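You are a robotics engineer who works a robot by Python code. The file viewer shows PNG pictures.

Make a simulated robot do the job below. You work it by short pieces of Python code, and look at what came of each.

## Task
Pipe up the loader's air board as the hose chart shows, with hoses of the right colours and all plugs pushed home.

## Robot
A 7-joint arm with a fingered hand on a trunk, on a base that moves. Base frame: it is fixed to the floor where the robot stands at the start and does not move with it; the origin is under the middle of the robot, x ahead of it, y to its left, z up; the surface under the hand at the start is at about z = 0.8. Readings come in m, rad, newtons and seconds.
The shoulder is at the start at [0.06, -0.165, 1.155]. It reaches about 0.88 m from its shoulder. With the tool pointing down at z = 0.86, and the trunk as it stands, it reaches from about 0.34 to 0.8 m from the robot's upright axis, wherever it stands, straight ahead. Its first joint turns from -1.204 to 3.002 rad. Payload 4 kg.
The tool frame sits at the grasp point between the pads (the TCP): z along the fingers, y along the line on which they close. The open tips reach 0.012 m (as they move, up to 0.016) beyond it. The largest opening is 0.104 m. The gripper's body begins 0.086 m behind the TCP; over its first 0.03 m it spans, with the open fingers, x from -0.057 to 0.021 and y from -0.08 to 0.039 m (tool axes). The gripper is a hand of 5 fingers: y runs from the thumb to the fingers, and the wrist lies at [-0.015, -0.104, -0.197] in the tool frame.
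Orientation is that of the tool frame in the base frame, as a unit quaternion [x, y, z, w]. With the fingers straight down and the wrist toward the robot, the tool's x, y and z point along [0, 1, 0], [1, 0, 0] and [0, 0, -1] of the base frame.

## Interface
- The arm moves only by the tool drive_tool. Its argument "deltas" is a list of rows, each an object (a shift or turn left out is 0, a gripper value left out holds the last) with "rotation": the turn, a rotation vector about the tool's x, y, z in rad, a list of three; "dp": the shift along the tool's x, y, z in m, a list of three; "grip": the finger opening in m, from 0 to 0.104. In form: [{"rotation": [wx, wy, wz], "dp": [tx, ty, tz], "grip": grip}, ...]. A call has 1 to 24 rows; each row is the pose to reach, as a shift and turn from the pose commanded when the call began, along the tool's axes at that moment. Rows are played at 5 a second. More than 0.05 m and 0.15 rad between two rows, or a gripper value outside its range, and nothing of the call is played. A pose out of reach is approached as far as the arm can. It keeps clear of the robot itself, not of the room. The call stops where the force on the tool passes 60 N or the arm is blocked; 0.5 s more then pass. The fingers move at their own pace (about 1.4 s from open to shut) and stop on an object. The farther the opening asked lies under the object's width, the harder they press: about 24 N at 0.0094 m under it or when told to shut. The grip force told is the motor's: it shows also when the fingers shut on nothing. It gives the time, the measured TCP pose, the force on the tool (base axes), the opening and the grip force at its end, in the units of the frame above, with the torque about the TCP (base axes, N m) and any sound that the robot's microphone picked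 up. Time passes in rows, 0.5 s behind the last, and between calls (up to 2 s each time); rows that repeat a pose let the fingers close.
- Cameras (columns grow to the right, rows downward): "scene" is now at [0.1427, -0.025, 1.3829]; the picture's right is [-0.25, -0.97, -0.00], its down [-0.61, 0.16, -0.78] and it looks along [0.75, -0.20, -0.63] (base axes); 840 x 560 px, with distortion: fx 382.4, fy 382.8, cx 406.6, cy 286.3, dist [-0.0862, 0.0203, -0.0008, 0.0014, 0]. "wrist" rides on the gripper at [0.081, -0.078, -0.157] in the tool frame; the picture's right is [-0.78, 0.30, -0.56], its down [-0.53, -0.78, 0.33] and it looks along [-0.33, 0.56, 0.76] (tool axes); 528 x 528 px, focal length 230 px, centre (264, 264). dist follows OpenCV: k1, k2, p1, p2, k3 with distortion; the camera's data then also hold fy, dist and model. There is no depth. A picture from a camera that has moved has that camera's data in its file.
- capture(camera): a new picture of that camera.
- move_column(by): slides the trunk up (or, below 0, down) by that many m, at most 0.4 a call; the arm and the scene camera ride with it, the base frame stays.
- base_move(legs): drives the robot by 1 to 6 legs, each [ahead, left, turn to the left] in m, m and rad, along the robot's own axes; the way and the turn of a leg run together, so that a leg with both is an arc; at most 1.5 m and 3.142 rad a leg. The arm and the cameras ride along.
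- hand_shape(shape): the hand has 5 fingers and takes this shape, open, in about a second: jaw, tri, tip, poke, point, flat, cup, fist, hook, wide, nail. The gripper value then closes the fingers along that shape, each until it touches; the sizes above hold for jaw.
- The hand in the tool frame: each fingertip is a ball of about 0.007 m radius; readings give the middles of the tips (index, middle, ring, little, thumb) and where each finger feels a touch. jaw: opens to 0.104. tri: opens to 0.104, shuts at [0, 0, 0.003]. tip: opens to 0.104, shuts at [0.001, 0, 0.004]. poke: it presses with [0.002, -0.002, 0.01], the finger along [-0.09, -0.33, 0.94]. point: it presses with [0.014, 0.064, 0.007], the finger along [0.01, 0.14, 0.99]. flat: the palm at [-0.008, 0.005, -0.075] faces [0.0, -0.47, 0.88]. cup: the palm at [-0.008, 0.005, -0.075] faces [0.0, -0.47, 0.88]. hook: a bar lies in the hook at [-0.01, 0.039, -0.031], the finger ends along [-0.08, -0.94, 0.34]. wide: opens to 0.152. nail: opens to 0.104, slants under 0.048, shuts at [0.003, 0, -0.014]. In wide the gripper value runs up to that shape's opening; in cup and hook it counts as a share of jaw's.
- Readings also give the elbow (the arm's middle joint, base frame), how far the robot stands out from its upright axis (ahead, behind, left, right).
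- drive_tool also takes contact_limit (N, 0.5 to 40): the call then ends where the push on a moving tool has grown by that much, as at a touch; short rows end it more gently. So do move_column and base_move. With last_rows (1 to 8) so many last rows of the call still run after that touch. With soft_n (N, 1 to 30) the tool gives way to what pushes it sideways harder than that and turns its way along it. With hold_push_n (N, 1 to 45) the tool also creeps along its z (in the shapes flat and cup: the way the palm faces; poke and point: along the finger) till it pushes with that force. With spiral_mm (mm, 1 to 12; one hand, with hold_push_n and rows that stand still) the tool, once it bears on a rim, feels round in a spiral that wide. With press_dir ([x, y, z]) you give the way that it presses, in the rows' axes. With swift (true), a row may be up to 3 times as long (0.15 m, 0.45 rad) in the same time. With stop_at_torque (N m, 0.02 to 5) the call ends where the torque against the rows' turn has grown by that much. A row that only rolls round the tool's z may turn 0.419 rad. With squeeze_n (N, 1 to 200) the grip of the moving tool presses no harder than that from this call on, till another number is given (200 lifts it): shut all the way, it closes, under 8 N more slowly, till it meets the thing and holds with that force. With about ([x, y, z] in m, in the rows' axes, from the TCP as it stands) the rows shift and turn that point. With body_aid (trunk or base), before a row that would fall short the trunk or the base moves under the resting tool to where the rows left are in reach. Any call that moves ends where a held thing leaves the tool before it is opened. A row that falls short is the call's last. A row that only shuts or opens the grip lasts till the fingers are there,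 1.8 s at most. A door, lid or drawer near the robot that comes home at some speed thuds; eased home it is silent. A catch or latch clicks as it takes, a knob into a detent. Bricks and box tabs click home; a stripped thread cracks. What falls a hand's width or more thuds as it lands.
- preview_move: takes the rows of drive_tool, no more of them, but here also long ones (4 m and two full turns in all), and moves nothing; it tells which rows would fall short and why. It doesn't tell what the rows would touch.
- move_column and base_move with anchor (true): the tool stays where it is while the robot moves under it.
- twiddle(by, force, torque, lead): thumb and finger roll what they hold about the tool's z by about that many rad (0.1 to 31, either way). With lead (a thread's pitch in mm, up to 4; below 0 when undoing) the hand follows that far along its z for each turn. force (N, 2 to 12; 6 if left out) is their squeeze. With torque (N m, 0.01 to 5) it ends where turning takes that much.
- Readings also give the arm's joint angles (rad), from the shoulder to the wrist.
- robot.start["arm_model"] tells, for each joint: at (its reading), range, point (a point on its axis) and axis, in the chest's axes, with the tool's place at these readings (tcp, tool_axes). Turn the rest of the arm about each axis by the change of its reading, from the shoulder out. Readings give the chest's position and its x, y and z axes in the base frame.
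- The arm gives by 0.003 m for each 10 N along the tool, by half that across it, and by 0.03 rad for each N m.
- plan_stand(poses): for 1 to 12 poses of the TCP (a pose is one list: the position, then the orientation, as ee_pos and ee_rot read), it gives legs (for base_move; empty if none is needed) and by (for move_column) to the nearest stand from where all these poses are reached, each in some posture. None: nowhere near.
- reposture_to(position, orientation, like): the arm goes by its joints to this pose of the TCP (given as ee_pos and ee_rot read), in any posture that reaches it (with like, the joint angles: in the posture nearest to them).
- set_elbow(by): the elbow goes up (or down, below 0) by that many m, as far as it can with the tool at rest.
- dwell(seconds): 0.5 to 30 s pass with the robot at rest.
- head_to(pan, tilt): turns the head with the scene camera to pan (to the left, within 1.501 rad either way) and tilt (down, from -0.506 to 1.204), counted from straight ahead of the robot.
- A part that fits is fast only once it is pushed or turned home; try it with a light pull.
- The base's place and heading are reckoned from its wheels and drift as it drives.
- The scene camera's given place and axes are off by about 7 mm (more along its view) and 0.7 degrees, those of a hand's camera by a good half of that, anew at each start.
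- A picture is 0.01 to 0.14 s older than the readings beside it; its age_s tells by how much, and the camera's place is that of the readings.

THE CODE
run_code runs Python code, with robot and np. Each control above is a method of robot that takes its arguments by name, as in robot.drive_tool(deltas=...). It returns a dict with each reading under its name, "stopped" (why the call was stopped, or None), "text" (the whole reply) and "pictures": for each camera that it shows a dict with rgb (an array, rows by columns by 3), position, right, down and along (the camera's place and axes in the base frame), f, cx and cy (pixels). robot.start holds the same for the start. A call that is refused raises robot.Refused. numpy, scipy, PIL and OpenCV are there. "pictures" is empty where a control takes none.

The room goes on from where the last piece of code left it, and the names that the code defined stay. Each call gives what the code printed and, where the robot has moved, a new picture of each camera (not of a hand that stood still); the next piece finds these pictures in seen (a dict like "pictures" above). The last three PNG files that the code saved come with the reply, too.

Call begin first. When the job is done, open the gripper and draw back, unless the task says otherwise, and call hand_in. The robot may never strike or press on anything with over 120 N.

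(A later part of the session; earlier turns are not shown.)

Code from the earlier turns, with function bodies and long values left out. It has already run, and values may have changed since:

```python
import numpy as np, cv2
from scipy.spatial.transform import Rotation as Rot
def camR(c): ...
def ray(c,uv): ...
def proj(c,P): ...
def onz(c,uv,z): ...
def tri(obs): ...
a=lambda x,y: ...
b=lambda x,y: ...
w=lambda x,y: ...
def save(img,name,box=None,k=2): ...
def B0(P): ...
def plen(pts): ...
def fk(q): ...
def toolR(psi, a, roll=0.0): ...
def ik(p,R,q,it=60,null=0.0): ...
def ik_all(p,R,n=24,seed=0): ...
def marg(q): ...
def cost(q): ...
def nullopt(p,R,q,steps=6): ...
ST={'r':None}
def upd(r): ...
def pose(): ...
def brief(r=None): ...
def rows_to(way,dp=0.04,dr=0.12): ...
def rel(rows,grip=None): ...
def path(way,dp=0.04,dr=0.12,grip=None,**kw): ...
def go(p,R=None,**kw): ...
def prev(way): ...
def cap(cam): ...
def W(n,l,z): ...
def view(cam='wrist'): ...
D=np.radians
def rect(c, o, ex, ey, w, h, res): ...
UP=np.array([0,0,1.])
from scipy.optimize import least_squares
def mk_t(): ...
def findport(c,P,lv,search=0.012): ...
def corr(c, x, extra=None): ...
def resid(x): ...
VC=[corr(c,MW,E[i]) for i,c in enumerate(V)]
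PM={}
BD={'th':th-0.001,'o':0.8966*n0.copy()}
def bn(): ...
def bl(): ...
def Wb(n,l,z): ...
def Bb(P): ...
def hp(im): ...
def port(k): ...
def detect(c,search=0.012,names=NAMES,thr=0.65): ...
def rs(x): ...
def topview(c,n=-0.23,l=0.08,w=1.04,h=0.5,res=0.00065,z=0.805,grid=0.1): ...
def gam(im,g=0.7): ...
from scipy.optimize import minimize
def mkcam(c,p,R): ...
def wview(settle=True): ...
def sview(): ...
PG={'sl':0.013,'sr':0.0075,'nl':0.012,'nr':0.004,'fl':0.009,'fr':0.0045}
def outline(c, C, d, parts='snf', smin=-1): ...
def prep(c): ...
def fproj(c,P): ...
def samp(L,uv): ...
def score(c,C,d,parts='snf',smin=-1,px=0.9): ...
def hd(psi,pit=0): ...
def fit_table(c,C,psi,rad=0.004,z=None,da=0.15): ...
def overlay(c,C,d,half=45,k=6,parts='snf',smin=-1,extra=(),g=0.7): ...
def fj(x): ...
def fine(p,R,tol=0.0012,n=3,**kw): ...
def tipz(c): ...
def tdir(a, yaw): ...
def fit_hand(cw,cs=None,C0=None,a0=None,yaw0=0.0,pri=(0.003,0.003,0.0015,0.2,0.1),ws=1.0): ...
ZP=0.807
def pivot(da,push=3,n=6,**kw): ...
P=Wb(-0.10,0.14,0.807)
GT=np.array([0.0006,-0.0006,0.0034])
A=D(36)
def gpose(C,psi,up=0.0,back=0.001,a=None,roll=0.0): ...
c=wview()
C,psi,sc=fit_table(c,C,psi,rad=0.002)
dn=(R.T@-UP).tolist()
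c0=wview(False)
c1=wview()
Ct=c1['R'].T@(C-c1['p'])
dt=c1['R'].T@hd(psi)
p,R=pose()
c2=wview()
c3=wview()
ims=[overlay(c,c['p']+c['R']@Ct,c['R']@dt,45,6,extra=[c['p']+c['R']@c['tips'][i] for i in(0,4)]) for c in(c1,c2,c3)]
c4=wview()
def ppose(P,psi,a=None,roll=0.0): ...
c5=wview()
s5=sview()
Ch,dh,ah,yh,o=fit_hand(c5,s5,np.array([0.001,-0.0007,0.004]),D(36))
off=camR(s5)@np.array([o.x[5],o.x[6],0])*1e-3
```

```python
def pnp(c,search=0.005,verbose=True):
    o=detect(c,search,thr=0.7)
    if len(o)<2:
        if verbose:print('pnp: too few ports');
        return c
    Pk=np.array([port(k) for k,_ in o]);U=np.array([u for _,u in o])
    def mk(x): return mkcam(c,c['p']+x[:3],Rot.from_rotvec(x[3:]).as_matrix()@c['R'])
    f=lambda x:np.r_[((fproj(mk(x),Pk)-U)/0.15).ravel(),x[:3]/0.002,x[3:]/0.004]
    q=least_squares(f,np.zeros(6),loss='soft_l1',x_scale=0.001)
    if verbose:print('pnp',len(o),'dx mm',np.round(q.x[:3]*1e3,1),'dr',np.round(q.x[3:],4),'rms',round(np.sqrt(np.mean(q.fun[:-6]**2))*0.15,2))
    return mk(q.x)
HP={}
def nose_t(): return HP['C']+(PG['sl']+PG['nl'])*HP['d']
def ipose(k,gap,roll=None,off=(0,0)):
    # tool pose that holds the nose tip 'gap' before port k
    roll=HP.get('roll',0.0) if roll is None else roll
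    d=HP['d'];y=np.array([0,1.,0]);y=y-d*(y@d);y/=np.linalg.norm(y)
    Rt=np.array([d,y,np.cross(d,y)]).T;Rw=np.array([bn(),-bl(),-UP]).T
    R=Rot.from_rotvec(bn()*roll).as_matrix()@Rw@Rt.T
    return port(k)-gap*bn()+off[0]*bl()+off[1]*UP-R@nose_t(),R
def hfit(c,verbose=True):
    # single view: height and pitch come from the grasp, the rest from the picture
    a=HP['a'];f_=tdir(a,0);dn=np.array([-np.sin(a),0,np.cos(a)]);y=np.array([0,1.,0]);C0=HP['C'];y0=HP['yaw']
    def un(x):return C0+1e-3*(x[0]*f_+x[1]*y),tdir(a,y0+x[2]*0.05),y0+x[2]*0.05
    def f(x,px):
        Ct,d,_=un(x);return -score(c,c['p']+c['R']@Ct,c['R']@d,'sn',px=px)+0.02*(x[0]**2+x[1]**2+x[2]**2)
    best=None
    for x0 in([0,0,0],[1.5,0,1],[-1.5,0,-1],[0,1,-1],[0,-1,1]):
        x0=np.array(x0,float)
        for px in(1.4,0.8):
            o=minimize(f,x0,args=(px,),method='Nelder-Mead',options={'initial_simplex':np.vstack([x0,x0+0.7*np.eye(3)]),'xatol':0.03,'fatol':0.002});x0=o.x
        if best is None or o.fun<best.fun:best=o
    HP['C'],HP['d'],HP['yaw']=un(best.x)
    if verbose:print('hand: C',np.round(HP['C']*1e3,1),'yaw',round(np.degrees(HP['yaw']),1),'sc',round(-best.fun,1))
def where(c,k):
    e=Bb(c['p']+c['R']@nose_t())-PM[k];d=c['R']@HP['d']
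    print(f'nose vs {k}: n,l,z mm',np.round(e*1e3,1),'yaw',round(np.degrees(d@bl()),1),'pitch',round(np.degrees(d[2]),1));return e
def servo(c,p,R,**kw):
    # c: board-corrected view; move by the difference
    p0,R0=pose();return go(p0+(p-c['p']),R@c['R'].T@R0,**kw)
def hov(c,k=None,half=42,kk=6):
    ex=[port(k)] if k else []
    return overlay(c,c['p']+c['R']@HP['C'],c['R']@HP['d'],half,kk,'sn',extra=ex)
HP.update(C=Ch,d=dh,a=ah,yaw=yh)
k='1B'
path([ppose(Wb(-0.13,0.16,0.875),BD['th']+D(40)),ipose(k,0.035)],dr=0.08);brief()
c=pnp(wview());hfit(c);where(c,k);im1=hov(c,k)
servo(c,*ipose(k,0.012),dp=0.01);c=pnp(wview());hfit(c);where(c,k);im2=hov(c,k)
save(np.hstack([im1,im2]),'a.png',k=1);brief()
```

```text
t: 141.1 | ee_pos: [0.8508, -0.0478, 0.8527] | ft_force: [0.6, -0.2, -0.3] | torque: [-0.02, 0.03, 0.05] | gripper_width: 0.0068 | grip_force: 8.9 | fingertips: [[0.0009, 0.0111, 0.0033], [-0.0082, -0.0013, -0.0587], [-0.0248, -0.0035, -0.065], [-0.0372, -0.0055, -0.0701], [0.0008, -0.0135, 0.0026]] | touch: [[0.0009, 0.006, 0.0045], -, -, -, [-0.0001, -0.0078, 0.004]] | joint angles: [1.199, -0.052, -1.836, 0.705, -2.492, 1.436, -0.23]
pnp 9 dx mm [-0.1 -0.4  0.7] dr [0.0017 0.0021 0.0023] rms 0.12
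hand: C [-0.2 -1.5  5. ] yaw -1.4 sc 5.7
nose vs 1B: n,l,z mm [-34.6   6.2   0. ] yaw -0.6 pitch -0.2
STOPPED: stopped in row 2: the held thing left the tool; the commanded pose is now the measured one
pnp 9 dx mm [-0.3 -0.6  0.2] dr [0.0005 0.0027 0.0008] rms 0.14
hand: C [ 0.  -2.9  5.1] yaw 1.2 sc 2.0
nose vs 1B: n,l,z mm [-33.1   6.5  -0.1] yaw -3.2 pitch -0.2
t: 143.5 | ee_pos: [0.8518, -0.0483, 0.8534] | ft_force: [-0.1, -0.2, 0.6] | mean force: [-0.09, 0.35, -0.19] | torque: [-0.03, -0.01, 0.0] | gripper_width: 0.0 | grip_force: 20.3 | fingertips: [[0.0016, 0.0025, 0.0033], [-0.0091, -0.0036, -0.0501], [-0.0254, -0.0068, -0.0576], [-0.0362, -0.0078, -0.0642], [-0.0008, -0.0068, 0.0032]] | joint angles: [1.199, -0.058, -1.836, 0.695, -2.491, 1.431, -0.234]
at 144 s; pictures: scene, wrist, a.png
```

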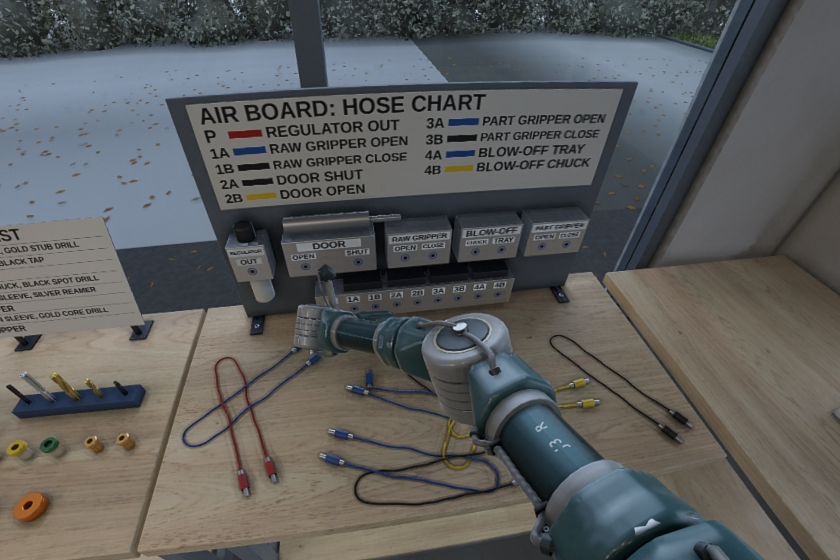

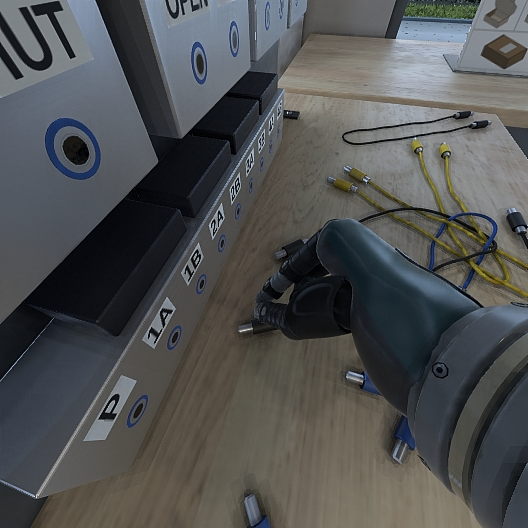

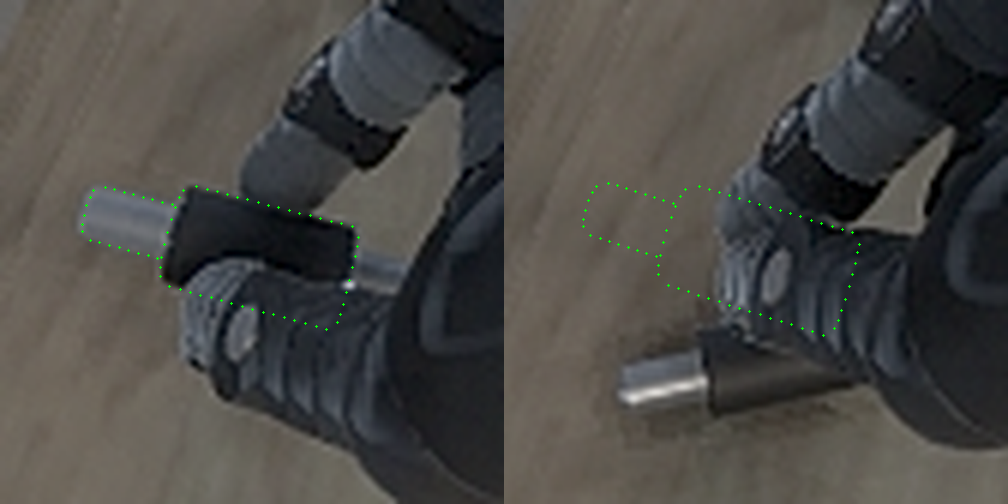

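```python
upd(robot.drive_tool(deltas=[{'grip':0.027}]))
upd(robot.move_column(by=-0.05,anchor=True))
go(*ppose(Wb(-0.075,0.15,0.875),BD['th']-D(10)));c=pnp(wview());brief()
save(gam(topview(c,-0.1,0.2,0.3,0.2,0.0004,z=ZP,grid=0.05)),'a.png',k=1)
```

```text
pnp 11 dx mm [ 0.3 -0.8  0.1] dr [0.001  0.0022 0.0014] rms 0.12
t: 147.7 | ee_pos: [0.8297, -0.073, 0.8779] | ft_force: [0.6, 0.4, -0.5] | mean force: [-0.33, 0.25, 0.42] | torque: [-0.03, 0.05, 0.02] | gripper_width: 0.0245 | grip_force: 0.1 | fingertips: [[0.0001, 0.0197, 0.0034], [-0.0095, -0.0038, -0.0471], [-0.0253, -0.0076, -0.0566], [-0.0376, -0.0083, -0.0621], [0.0003, -0.0212, 0.0025]] | joint angles: [1.323, 0.079, -1.782, 0.965, -2.421, 1.674, -0.157]
at 148 s; pictures: scene, wrist, a.png
```

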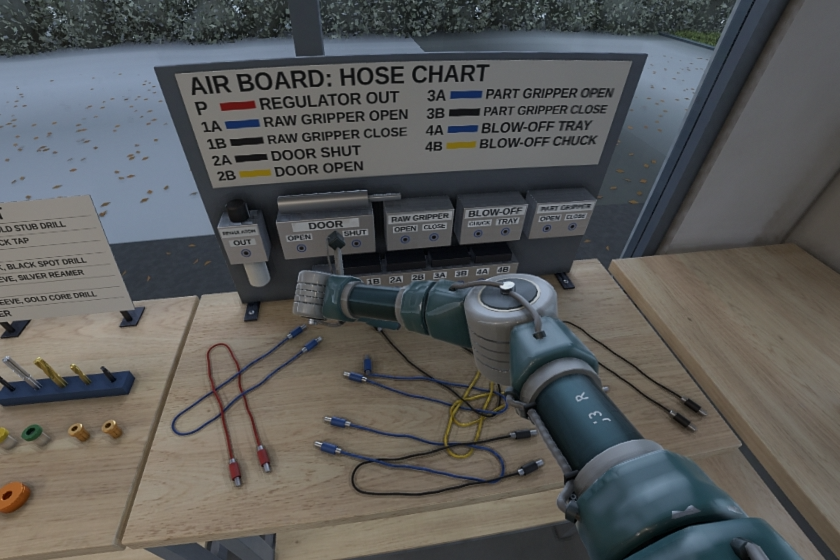

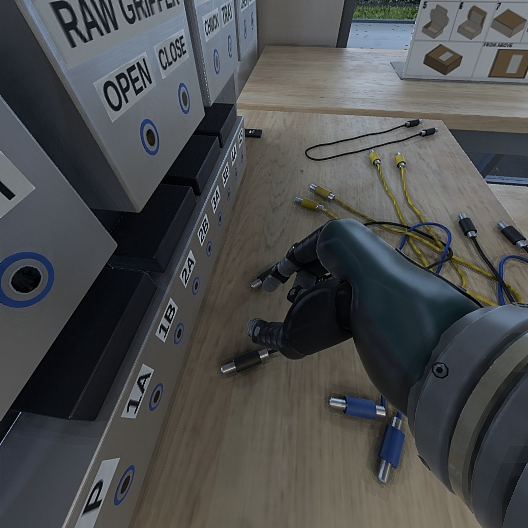

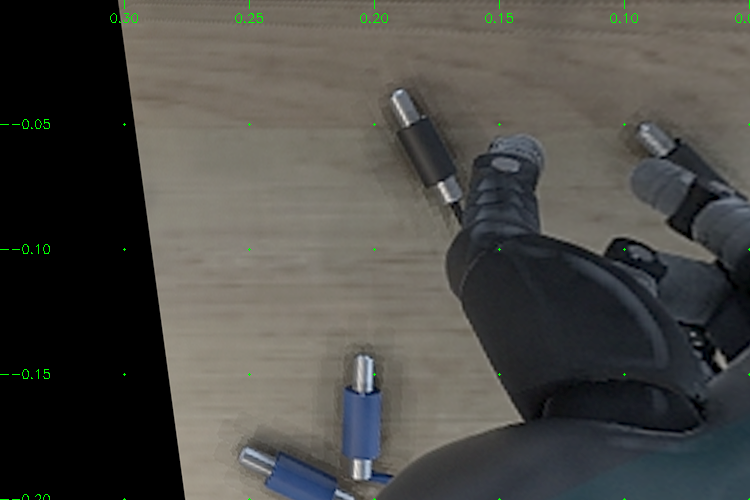

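```python
def sound(r=None):
    r=r or ST['r'];return [x for x in r['text'].split('\n') if any(w in x.lower() for w in('sound','click','thud','crack','heard','micro'))]
def short(tag=''):
    r=ST['r'];t=[x for x in r['text'].split('\n') if x.startswith('touch')]
    F=np.array(r.get('mean force',r['ft_force']))
    print(tag,'t',r['t'],'F(n,l,z)',np.round([F@bn(),F@bl(),F[2]],1),'w',r['gripper_width'],'gf',r['grip_force'],t[0] if t else '',sound() or '')
def hover(C,psi,rad=0.005,via=True):
    if via:
        if not go(*gpose(C,psi,0.07),grip=0.027):return None
    if not go(*gpose(C,psi,0.022),grip=0.027):return None
    c=wview();C,psi,sc=fit_table(c,C,psi,rad=rad);print('fit',Bb(C),round(np.degrees(psi-BD['th']),1),round(sc,1))
    return C,psi,sc,c
def grab(C,psi,back=0.003,sq=4,lift=0.025):
    go(*gpose(C,psi,0.009,back),dp=0.01);c=wview()
    C,psi,sc=fit_table(c,C,psi,rad=0.002,da=0.07);print('fit',Bb(C),round(np.degrees(psi-BD['th']),1),round(sc,1))
    im=overlay(c,C,hd(psi),42,6)
    if sc<4.0: print('poor fit');return False,im
    p,R=gpose(C,psi,0.007,back);go(p,R,dp=0.002)
    p,R=gpose(C,psi,-0.002,back)
    r=upd(robot.drive_tool(deltas=rel(rows_to([(p,R)],0.0015)),contact_limit=2.5))
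    dn=(R.T@-UP).tolist()
    upd(robot.drive_tool(deltas=[{}]*3,hold_push_n=4,press_dir=dn));short('down')
    zt=(pose()[0]+pose()[1]@GT)[2]
    if zt>0.8125: print('tips too high',zt);return False,im
    upd(robot.drive_tool(deltas=[{'grip':0.0}]*6,hold_push_n=4,press_dir=dn,squeeze_n=sq));short('shut')
    p,R=pose();dt=R.T@hd(psi)
    HP.update(C=GT+np.array([0,-0.0002,0])+back*tdir(A,0)+0.0018*np.array([-np.sin(A),0,np.cos(A)]),a=A,yaw=0.0,d=tdir(A,0),roll=0.0)
    ok=go(p+lift*UP,R,dp=0.007);short('lift')
    return ok and ST['r']['gripper_width']>0.004,im
def align(k,gap=0.003):
    ims=[]
    c=pnp(wview());hfit(c);where(c,k);ims.append(hov(c,k))
    for i in range(3):
        if not servo(c,*ipose(k,gap+(0.004 if i==0 else 0)),dp=0.008):return False,ims,c
        c=pnp(wview(),verbose=False)
        if i==0:hfit(c)
        e=where(c,k)
        if np.hypot(e[1],e[2])<0.0007:break
    ims.append(hov(c,k));return True,ims,c
def feel(dist,lim,step=0.001,lat=(0,0),**kw):
    p,R=pose()
    rows=rows_to([(p+dist*bn()+lat[0]*bl()+lat[1]*UP,R)],step)
    r=upd(robot.drive_tool(deltas=rel(rows[:24]),contact_limit=lim,**kw))
    short(f"feel moved {np.round((Bb(pose()[0])-Bb(p))*1e3,1)} stop={bool(r['stopped'])}")
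    return r
h=hover(Wb(-0.061,0.179,ZP),BD['th']+D(27),via=False)
ok,im0=grab(h[0],h[1]);ims=[im0]
if ok:
    k='1B';ok=go(*ipose(k,0.025),dp=0.02,dr=0.1)
if ok:
    ok,i2,c=align(k);ims+=i2
if ok:
    e=where(c,k);feel(-e[0]+0.008,3);c=pnp(wview(False),verbose=False);where(c,k);ims.append(hov(c,k))
save(np.hstack(ims),'a.png',k=0.9)
```

```text
fit [-0.0606  0.1799  0.807 ] 28.8 6.5
fit [-0.0604  0.1799  0.807 ] 28.0 7.0
down t 154.6 F(n,l,z) [-0.4 -0.3  3.5] w 0.0276 gf 0.0 touch: [[-0.0052, 0.0203, 0.0101], -, -, -, [-0.0058, -0.0236, 0.0103]] 
shut t 156.2 F(n,l,z) [-0.6  0.   3.6] w 0.0092 gf 4.6 touch: [[0.0013, 0.0049, 0.0042], -, -, -, [-0.0001, -0.0127, 0.0067]] 
lift t 157.4 F(n,l,z) [-1.1  0.3  0.2] w 0.0075 gf 2.8 touch: [[0.0004, 0.0064, 0.0052], -, -, -, [-0.0005, -0.0094, 0.0037]] 
pnp 8 dx mm [ 1.1 -0.2  0.8] dr [-0.0009  0.0021  0.0016] rms 0.12
hand: C [ 1.5 -2.4  6.2] yaw -5.5 sc 6.1
nose vs 1B: n,l,z mm [-23.3   7.4  -0.1] yaw 5.7 pitch -0.2
hand: C [ 1.2 -2.6  6.1] yaw -6.0 sc 6.3
nose vs 1B: n,l,z mm [-7.5  0.5 -0.2] yaw 0.8 pitch -0.0
nose vs 1B: n,l,z mm [-7.5  0.5 -0.2] yaw 0.8 pitch -0.0
feel moved [ 7.3 -0.2  0.5] stop=True t 164.6 F(n,l,z) [0.  0.3 0.4] w 0.0001 gf 0.6  
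nose vs 1B: n,l,z mm [-0.   0.4 -0.7] yaw 0.7 pitch -0.1
at 165 s; pictures: scene, wrist, a.png
```

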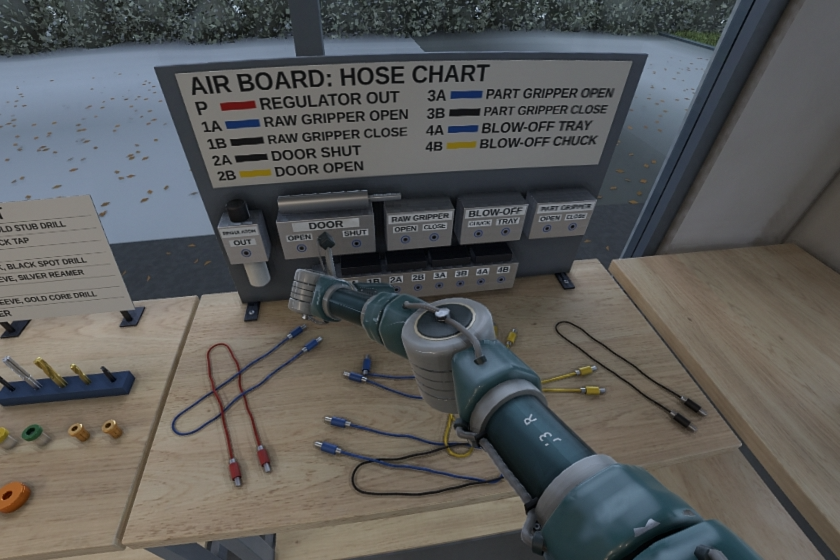

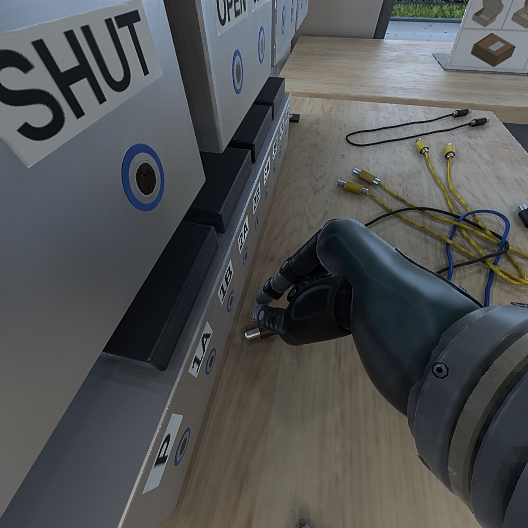

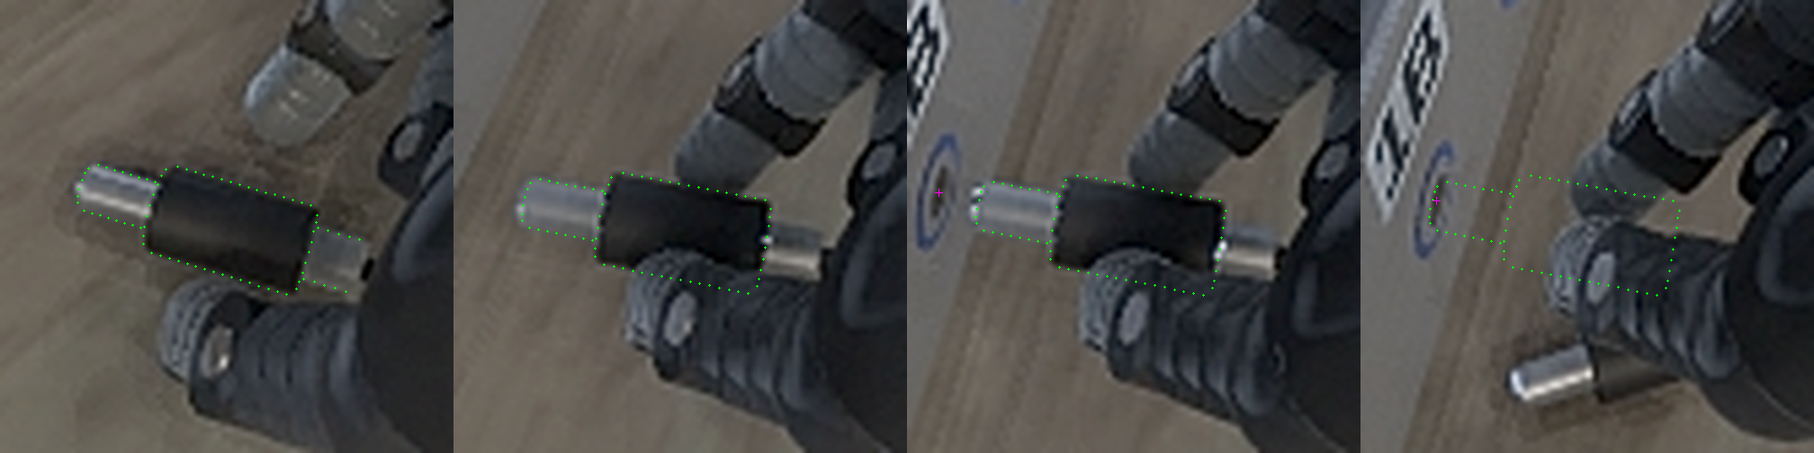

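```python
upd(robot.drive_tool(deltas=[{'grip':0.027}]))
go(*ppose(Wb(-0.075,0.15,0.885),BD['th']+D(10)));c=pnp(wview())
save(gam(topview(c,-0.1,0.2,0.3,0.2,0.0004,z=ZP,grid=0.05)),'a.png',k=1)
upd(robot.hand_shape(shape='nail'));upd(robot.drive_tool(deltas=[{'grip':0.026}]));brief()
# block geometry from the survey views
ims=[rect(VC[t],Wb(0,0.1,0.94),-bl(),-UP,0.75,0.28,0.0005).copy() for t in(3,5)]
for im in ims:
    for z in np.arange(0.82,1.08,0.02):
        y=int(round((0.94-z)/0.0005+279.5));cv2.line(im,(0,y),(1500,y),(0,90,0),1);cv2.putText(im,f'{z:.2f}',(5,y-2),0,0.45,(0,255,0),1)
save(gam(np.vstack(ims)),'b.png',k=1)
```

```text
pnp 13 dx mm [-0.2 -0.4  0.4] dr [-0.0009  0.0016  0.0004] rms 0.11
t: 172.0 | ee_pos: [0.8291, -0.0757, 0.8861] | ft_force: [0.0, 0.0, -0.2] | mean force: [-0.01, 0.05, -0.04] | torque: [0.01, -0.01, 0.0] | gripper_width: 0.0268 | grip_force: 0.1 | fingertips: [[0.0019, 0.0206, -0.014], [-0.0097, -0.0037, -0.0479], [-0.0261, -0.007, -0.0549], [-0.0363, -0.0085, -0.0618], [0.0025, -0.0211, -0.0154]] | joint angles: [1.388, 0.269, -1.855, 1.283, -2.496, 1.497, -0.271]
at 172 s; pictures: scene, wrist, a.png, b.png
```

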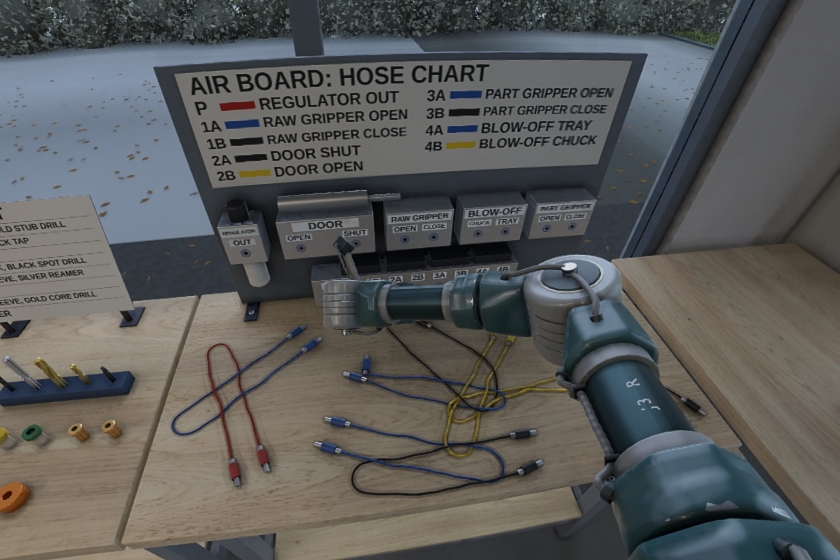

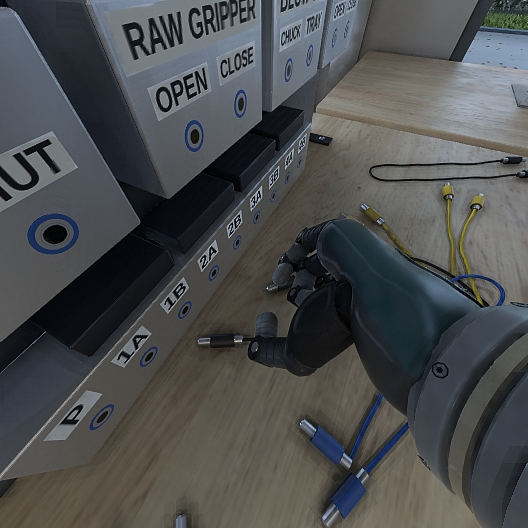

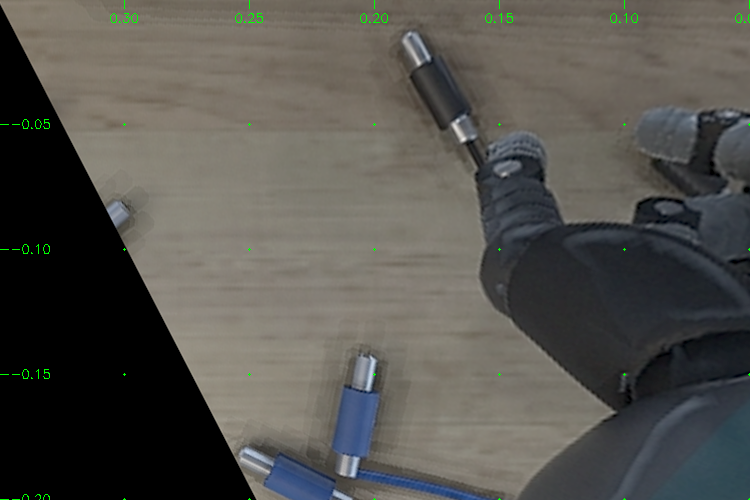

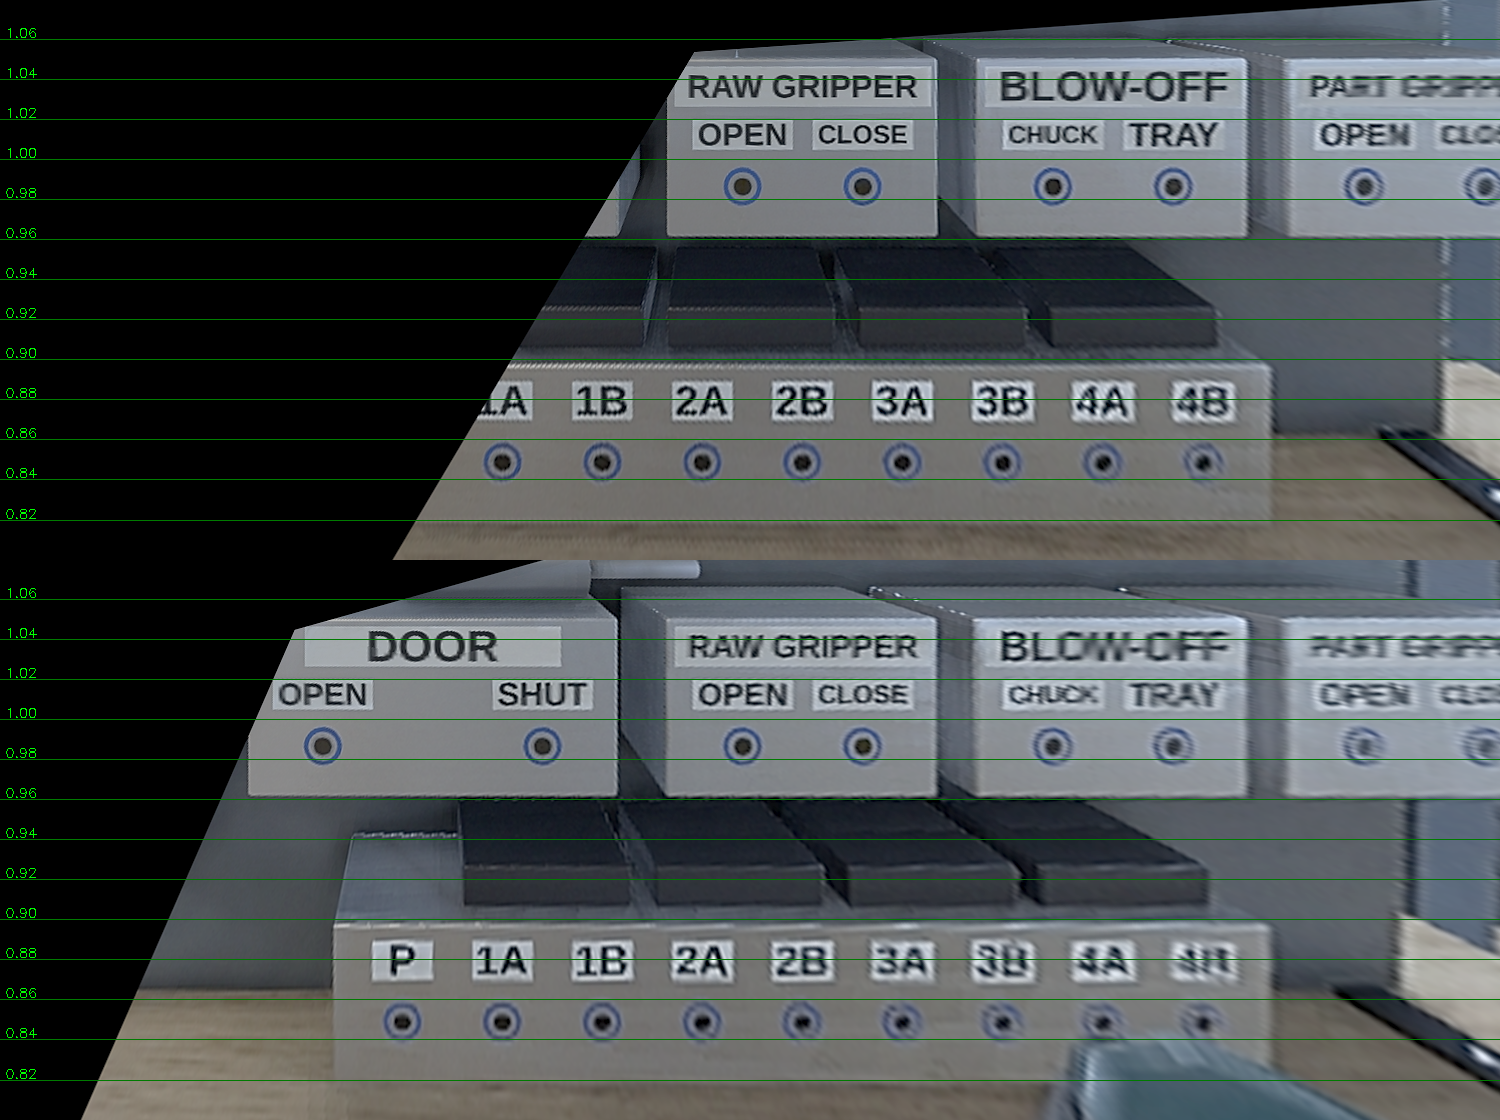

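```python
A=D(29);GN=np.array([0.0028,-0.0008,-0.0143]);GT=GN
def gpose(C,psi,up=0.0,back=0.003,a=None,roll=0.0):
    R=toolR(psi,A if a is None else a,roll);return C-back*hd(psi)+up*UP-R@GN,R
def ppose(P,psi,a=None,roll=0.0):
    R=toolR(psi,A if a is None else a,roll);return P-R@GN,R
def hover(C,psi,rad=0.005,via=True,g=0.026,**kw):
    if via:
        if not go(*gpose(C,psi,0.07),grip=g):return None
    if not go(*gpose(C,psi,0.022),grip=g,**kw):return None
    c=wview();C,psi,sc=fit_table(c,C,psi,rad=rad);print('fit',Bb(C),round(np.degrees(psi-BD['th']),1),round(sc,1))
    return C,psi,sc,c
def grab(C,psi,back=0.003,sq=5,lift=0.025,refit=True):
    go(*gpose(C,psi,0.010,back),dp=0.01,contact_limit=5);c=wview()
    if refit: C,psi,sc=fit_table(c,C,psi,rad=0.002,da=0.07);print('fit',Bb(C),round(np.degrees(psi-BD['th']),1),round(sc,1))
    else: sc=9
    im=overlay(c,C,hd(psi),42,6)
    if sc<4.0: print('poor fit');return False,im
    p,R=gpose(C,psi,0.008,back);go(p,R,dp=0.002)
    p,R=gpose(C,psi,-0.002,back)
    r=upd(robot.drive_tool(deltas=rel(rows_to([(p,R)],0.0015)),contact_limit=2.5))
    dn=(R.T@-UP).tolist()
    upd(robot.drive_tool(deltas=[{}]*5,hold_push_n=3,press_dir=dn));short('down')
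    zt=(pose()[0]+pose()[1]@GN)[2];print('tips z',round(zt,4))
    if zt>0.8112: print('tips too high');return False,im
    upd(robot.drive_tool(deltas=[{'grip':0.0}]*7,hold_push_n=3,press_dir=dn,squeeze_n=sq));short('shut')
    p,R=pose();a=A-D(9)
    HP.update(C=GN+np.array([0,0,0.0006])+back*tdir(a,0),a=a,yaw=D(-2),d=tdir(a,D(-2)),roll=0.0)
    ok=go(p+lift*UP,R,dp=0.007);short('lift')
    return ok and ST['r']['gripper_width']>0.004,im
h=hover(Wb(-0.036,0.174,ZP),BD['th']+D(29),via=False,contact_limit=5,dp=0.01)
ok,im0=grab(h[0],h[1],lift=0.012);ims=[im0]
c=wview();q=fit_hand(c,None,HP['C'],HP['a'],HP['yaw'],pri=(0.003,0.003,0.001,0.5,0.02));print(q[0],np.degrees(q[2:4]),q[4].fun)
ims.append(overlay(c,c['p']+c['R']@q[0],c['R']@q[1],42,6,'sn'))
save(np.hstack(ims),'a.png',k=1)
```

```text
fit [-0.0366  0.1755  0.807 ] 30.3 6.2
fit [-0.0369  0.174   0.807 ] 32.4 5.9
down t 181.9 F(n,l,z) [-0.   0.2  2.8] w 0.0269 gf 0.0 touch: [-, -, -, -, [-0.0022, -0.0236, -0.0069]] 
tips z 0.8094
shut t 184.2 F(n,l,z) [-0.6  0.2  2.9] w 0.0086 gf 5.5 touch: [[0.0021, 0.0083, -0.011], -, -, -, [0.0025, -0.0096, -0.0127]] 
lift t 185.1 F(n,l,z) [-1.  -0.2 -0.9] w 0.009 gf 3.4 touch: [[0.0037, 0.0064, -0.0135], -, -, -, [0.0017, -0.0087, -0.0152]] 
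[ 0.0063 -0.0006 -0.0116] [19.1609 -0.9436] -6.47740726642363
at 186 s; pictures: scene, wrist, a.png
```

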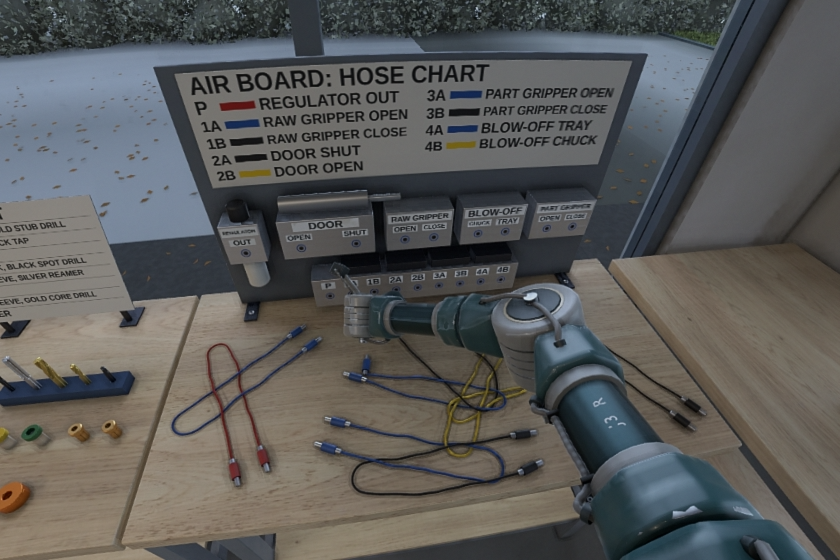

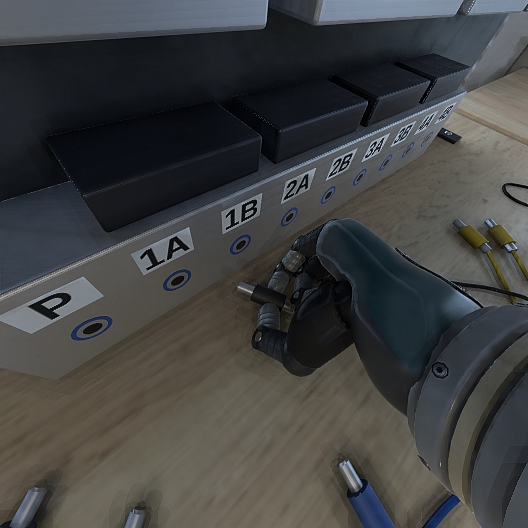

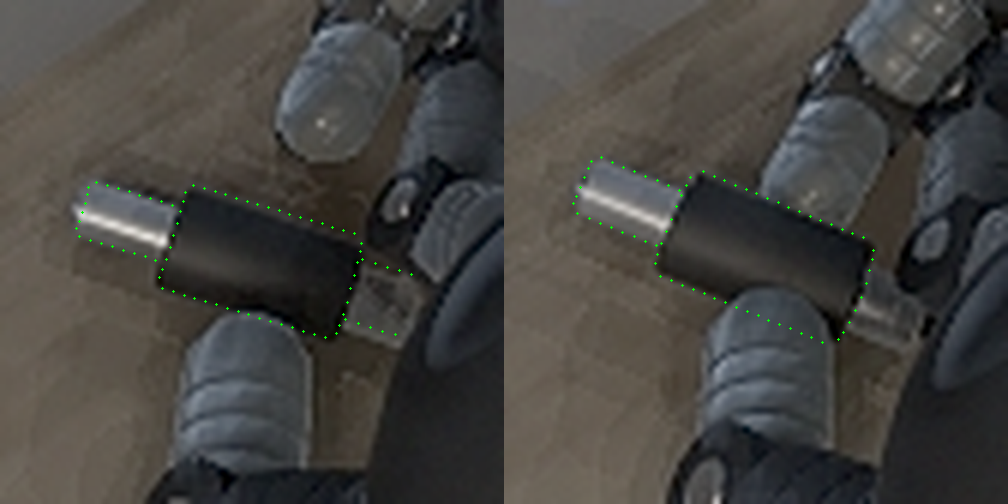

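```python
HP.update(C=q[0],d=q[1],a=q[2],yaw=q[3])
def inspect(P=None,psi=90,roll=25,via=[],a=None):
    P=Wb(-0.22,0.17,0.93) if P is None else P
    if not path(via+[ppose(P,BD['th']+D(psi),a,roll=D(roll))],dr=0.11):return None
    cw=wview();cs=sview()
    Ch,dh,ah,yh,o=fit_hand(cw,cs,HP['C'],HP['a'],HP['yaw'])
    print('inspect C',np.round(Ch*1e3,1),'a,yaw',np.round(np.degrees([ah,yh]),1),'off',np.round(o.x[5:],1),round(o.fun,1),'tips',np.round(cw['tips'][[0,4]]*1e3,1).tolist())
    HP.update(C=Ch,d=dh,a=ah,yaw=yh);ST['cw'],ST['cs']=cw,cs
    off=camR(cs)@np.array([o.x[5],o.x[6],0])*1e-3
    return np.hstack([overlay(cw,cw['p']+cw['R']@Ch,cw['R']@dh,36,7,'sn'),overlay(cs,cs['p']+cs['R']@Ch+off,cs['R']@dh,21,12,'sn',0)])
p,R=pose()
upd(robot.drive_tool(deltas=rel(rows_to([(p-0.04*bn()+0.02*UP,R)],0.015),0.0),squeeze_n=12));short()
im=inspect(via=[ppose(Wb(-0.14,0.17,0.89),BD['th']+D(50))]);short()
save(im,'a.png',k=1)
cs=ST['cs'];cw=ST['cw']
# hand outline in the plane through the pinch
Pp=cw['p']+cw['R']@GN;fw=cw['R']@tdir(D(36),0);yw=cw['R'][:,1]
def gridim(im,res,step=0.01):
    im=gam(im).copy();H,Wd=im.shape[:2]
    for g in np.arange(-0.1,0.1,step):
        x=int(round(g/res+(Wd-1)/2));y=int(round(g/res+(H-1)/2))
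        cv2.line(im,(x,0),(x,H),(0,120,0) if abs(g)>1e-6 else (255,0,0),1);cv2.line(im,(0,y),(Wd,y),(0,120,0) if abs(g)>1e-6 else (255,0,0),1)
    return im
dw=np.cross(fw,yw)
save(np.hstack([gridim(rect(cw,Pp,yw,-fw,0.14,0.1,0.0002),0.0002),gridim(rect(cs,Pp,-fw,dw,0.14,0.1,0.0002),0.0002)]),'b.png',k=1)
v=cs['position']-Pp;v/=np.linalg.norm(v);print('scene dir f,y,d',v@fw,v@yw,v@dw)
```

```text
t 186.7 F(n,l,z) [-0.4 -0.2 -0.5] w 0.0082 gf 5.5 touch: [[0.0043, 0.0064, -0.0132], -, -, -, [0.0019, -0.0071, -0.0149]] 
inspect C [  5.9  -0.4 -11. ] a,yaw [21.5 -2. ] off [ 0.9 -0. ] -15.0 tips [[3.0, 9.9, -13.2], [3.0, -14.2, -15.2]]
 t 190.0 F(n,l,z) [-0.1 -0.2 -0.4] w 0.0085 gf 5.1 touch: [[0.0034, 0.0064, -0.0129], -, -, -, [0.0026, -0.0079, -0.0152]] 
scene dir f,y,d -0.009230850733288758 -0.8920725102832244 -0.45179799445297
at 190 s; pictures: scene, wrist, a.png, b.png
```

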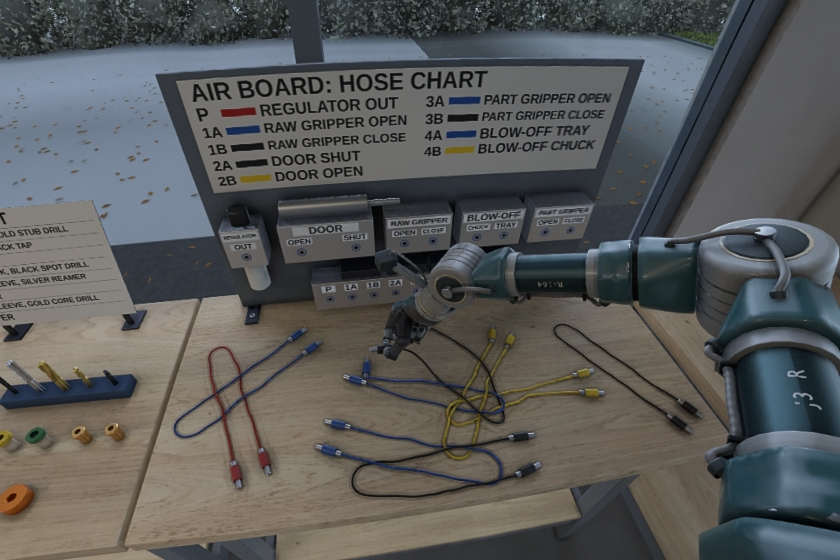

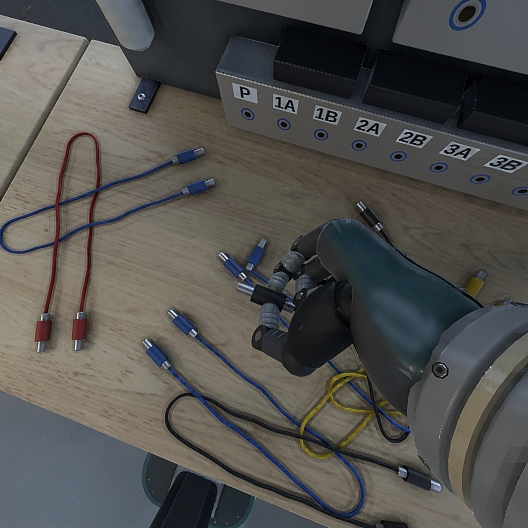

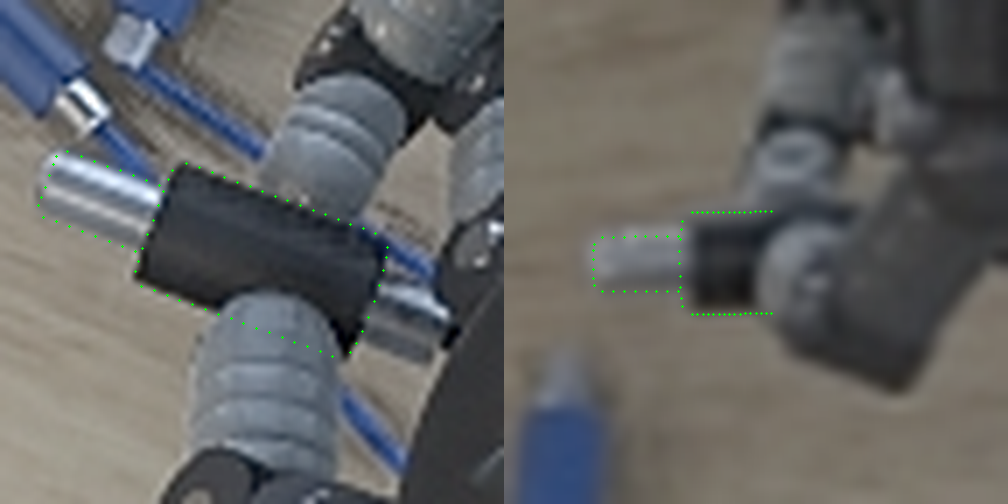

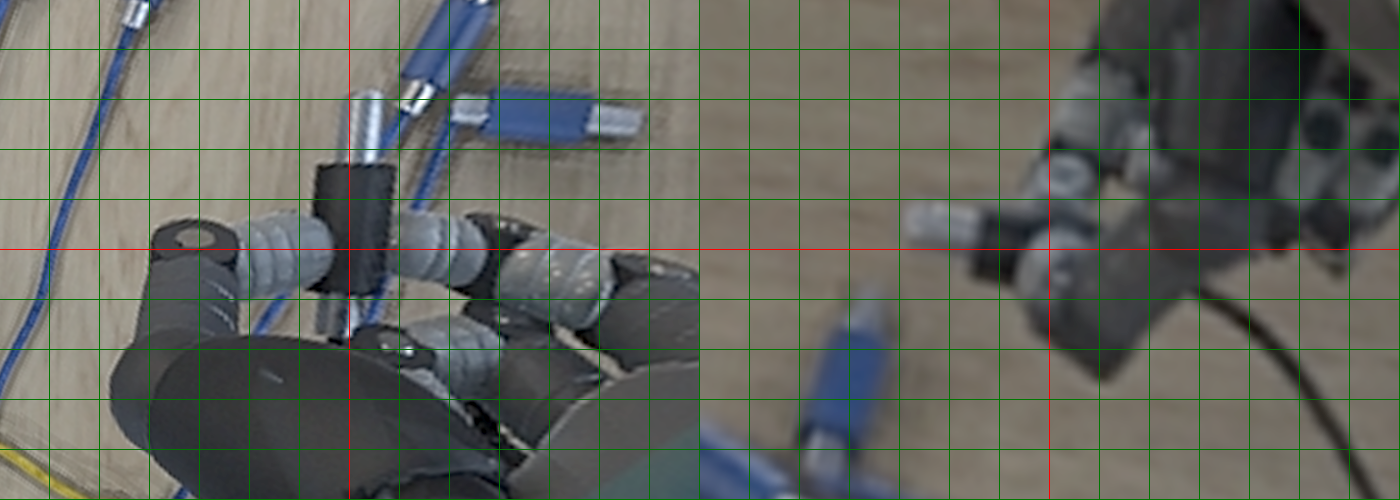

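```python
def npose(P,roll=0.0):
    # plug level, along the board normal, nose tip at P
    p,R=ipose('P',0,roll);return p+(P-port('P')),R
def swivel(l=0.045,target=37,via=[]):
    zt=0.9615-0.0039
    if not path(via+[npose(Wb(-0.03,l,zt-0.006))],dr=0.11):return False
    c=pnp(wview())
    servo(c,*npose(Wb(-0.006,l,zt-0.005)),dp=0.01)
    c=pnp(wview(),verbose=False);print('nose',Bb(c['p']+c['R']@nose_t()))
    servo(c,*npose(Wb(0.008,l,zt-0.004)),dp=0.003,contact_limit=3);short('under')
    if ST['r']['stopped']:return False
    da=D(target)-HP['a'];p,R=pose();u=R.T@UP*0.004;n=12
    rows=[{'dp':(u*min(1,(i+1)/2)).tolist(),'rotation':[0,da*(i+1)/n,0],'grip':0.0} for i in range(n)]
    rows+=[rows[-1]]*2
    r=upd(robot.drive_tool(deltas=rows,about=GN.tolist(),squeeze_n=5,contact_limit=8));short('swivel '+str(r['stopped']))
    ST['csw']=wview(False)
    p,R=pose()
    upd(robot.drive_tool(deltas=rel(rows_to([(p-0.004*UP,R),(p-0.006*UP-0.04*bn(),R)],0.012),0.0),squeeze_n=12));short('out')
    a=D(target-2);ax=(HP['C']-GN)@HP['d']
    Cn=GN+Rot.from_rotvec([0,-(a-HP['a']),0]).as_matrix()@(HP['C']-GN)
    HP.update(C=Cn,a=a,d=tdir(a,HP['yaw']))
    return True
ok=swivel(via=[ppose(Wb(-0.12,0.1,0.94),BD['th']+D(35),D(24))])
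c=wview();ims=[hov(ST['csw']),hov(c)]
save(np.hstack(ims),'b.png',k=1)
if ok:
    im=inspect(Wb(-0.2,0.14,0.94),via=[ppose(Wb(-0.12,0.08,0.95),BD['th']+D(35),D(35))],a=D(35));short();save(im,'a.png',k=1)
```

```text
pnp: too few ports
nose [-0.0059  0.044   0.9527]
under t 197.3 F(n,l,z) [-0.3  0.7 -0.3] w 0.0081 gf 5.3 touch: [[0.0041, 0.0059, -0.0138], -, -, -, [0.0033, -0.0078, -0.0145]] 
swivel None t 200.2 F(n,l,z) [-0.3  0.6 -1.1] w 0.008 gf 3.0 touch: [[0.003, 0.0056, -0.0126], -, -, -, [0.002, -0.0083, -0.015]] 
out t 201.9 F(n,l,z) [-0.3  0.6  0.1] w 0.0077 gf 5.2 touch: [[0.0032, 0.0047, -0.0125], -, -, -, [0.0019, -0.0077, -0.0149]] 
inspect C [  4.7  -1.  -10.4] a,yaw [32.2  2.7] off [0.9 0.5] -15.6 tips [[3.3, 10.2, -13.1], [2.0, -13.9, -15.4]]
 t 206.5 F(n,l,z) [ 0.1 -0.  -0.3] w 0.0078 gf 4.7 touch: [[0.0031, 0.0048, -0.0131], -, -, -, [0.0023, -0.0081, -0.0149]]
at 206 s; pictures: scene, wrist, b.png, a.png
```

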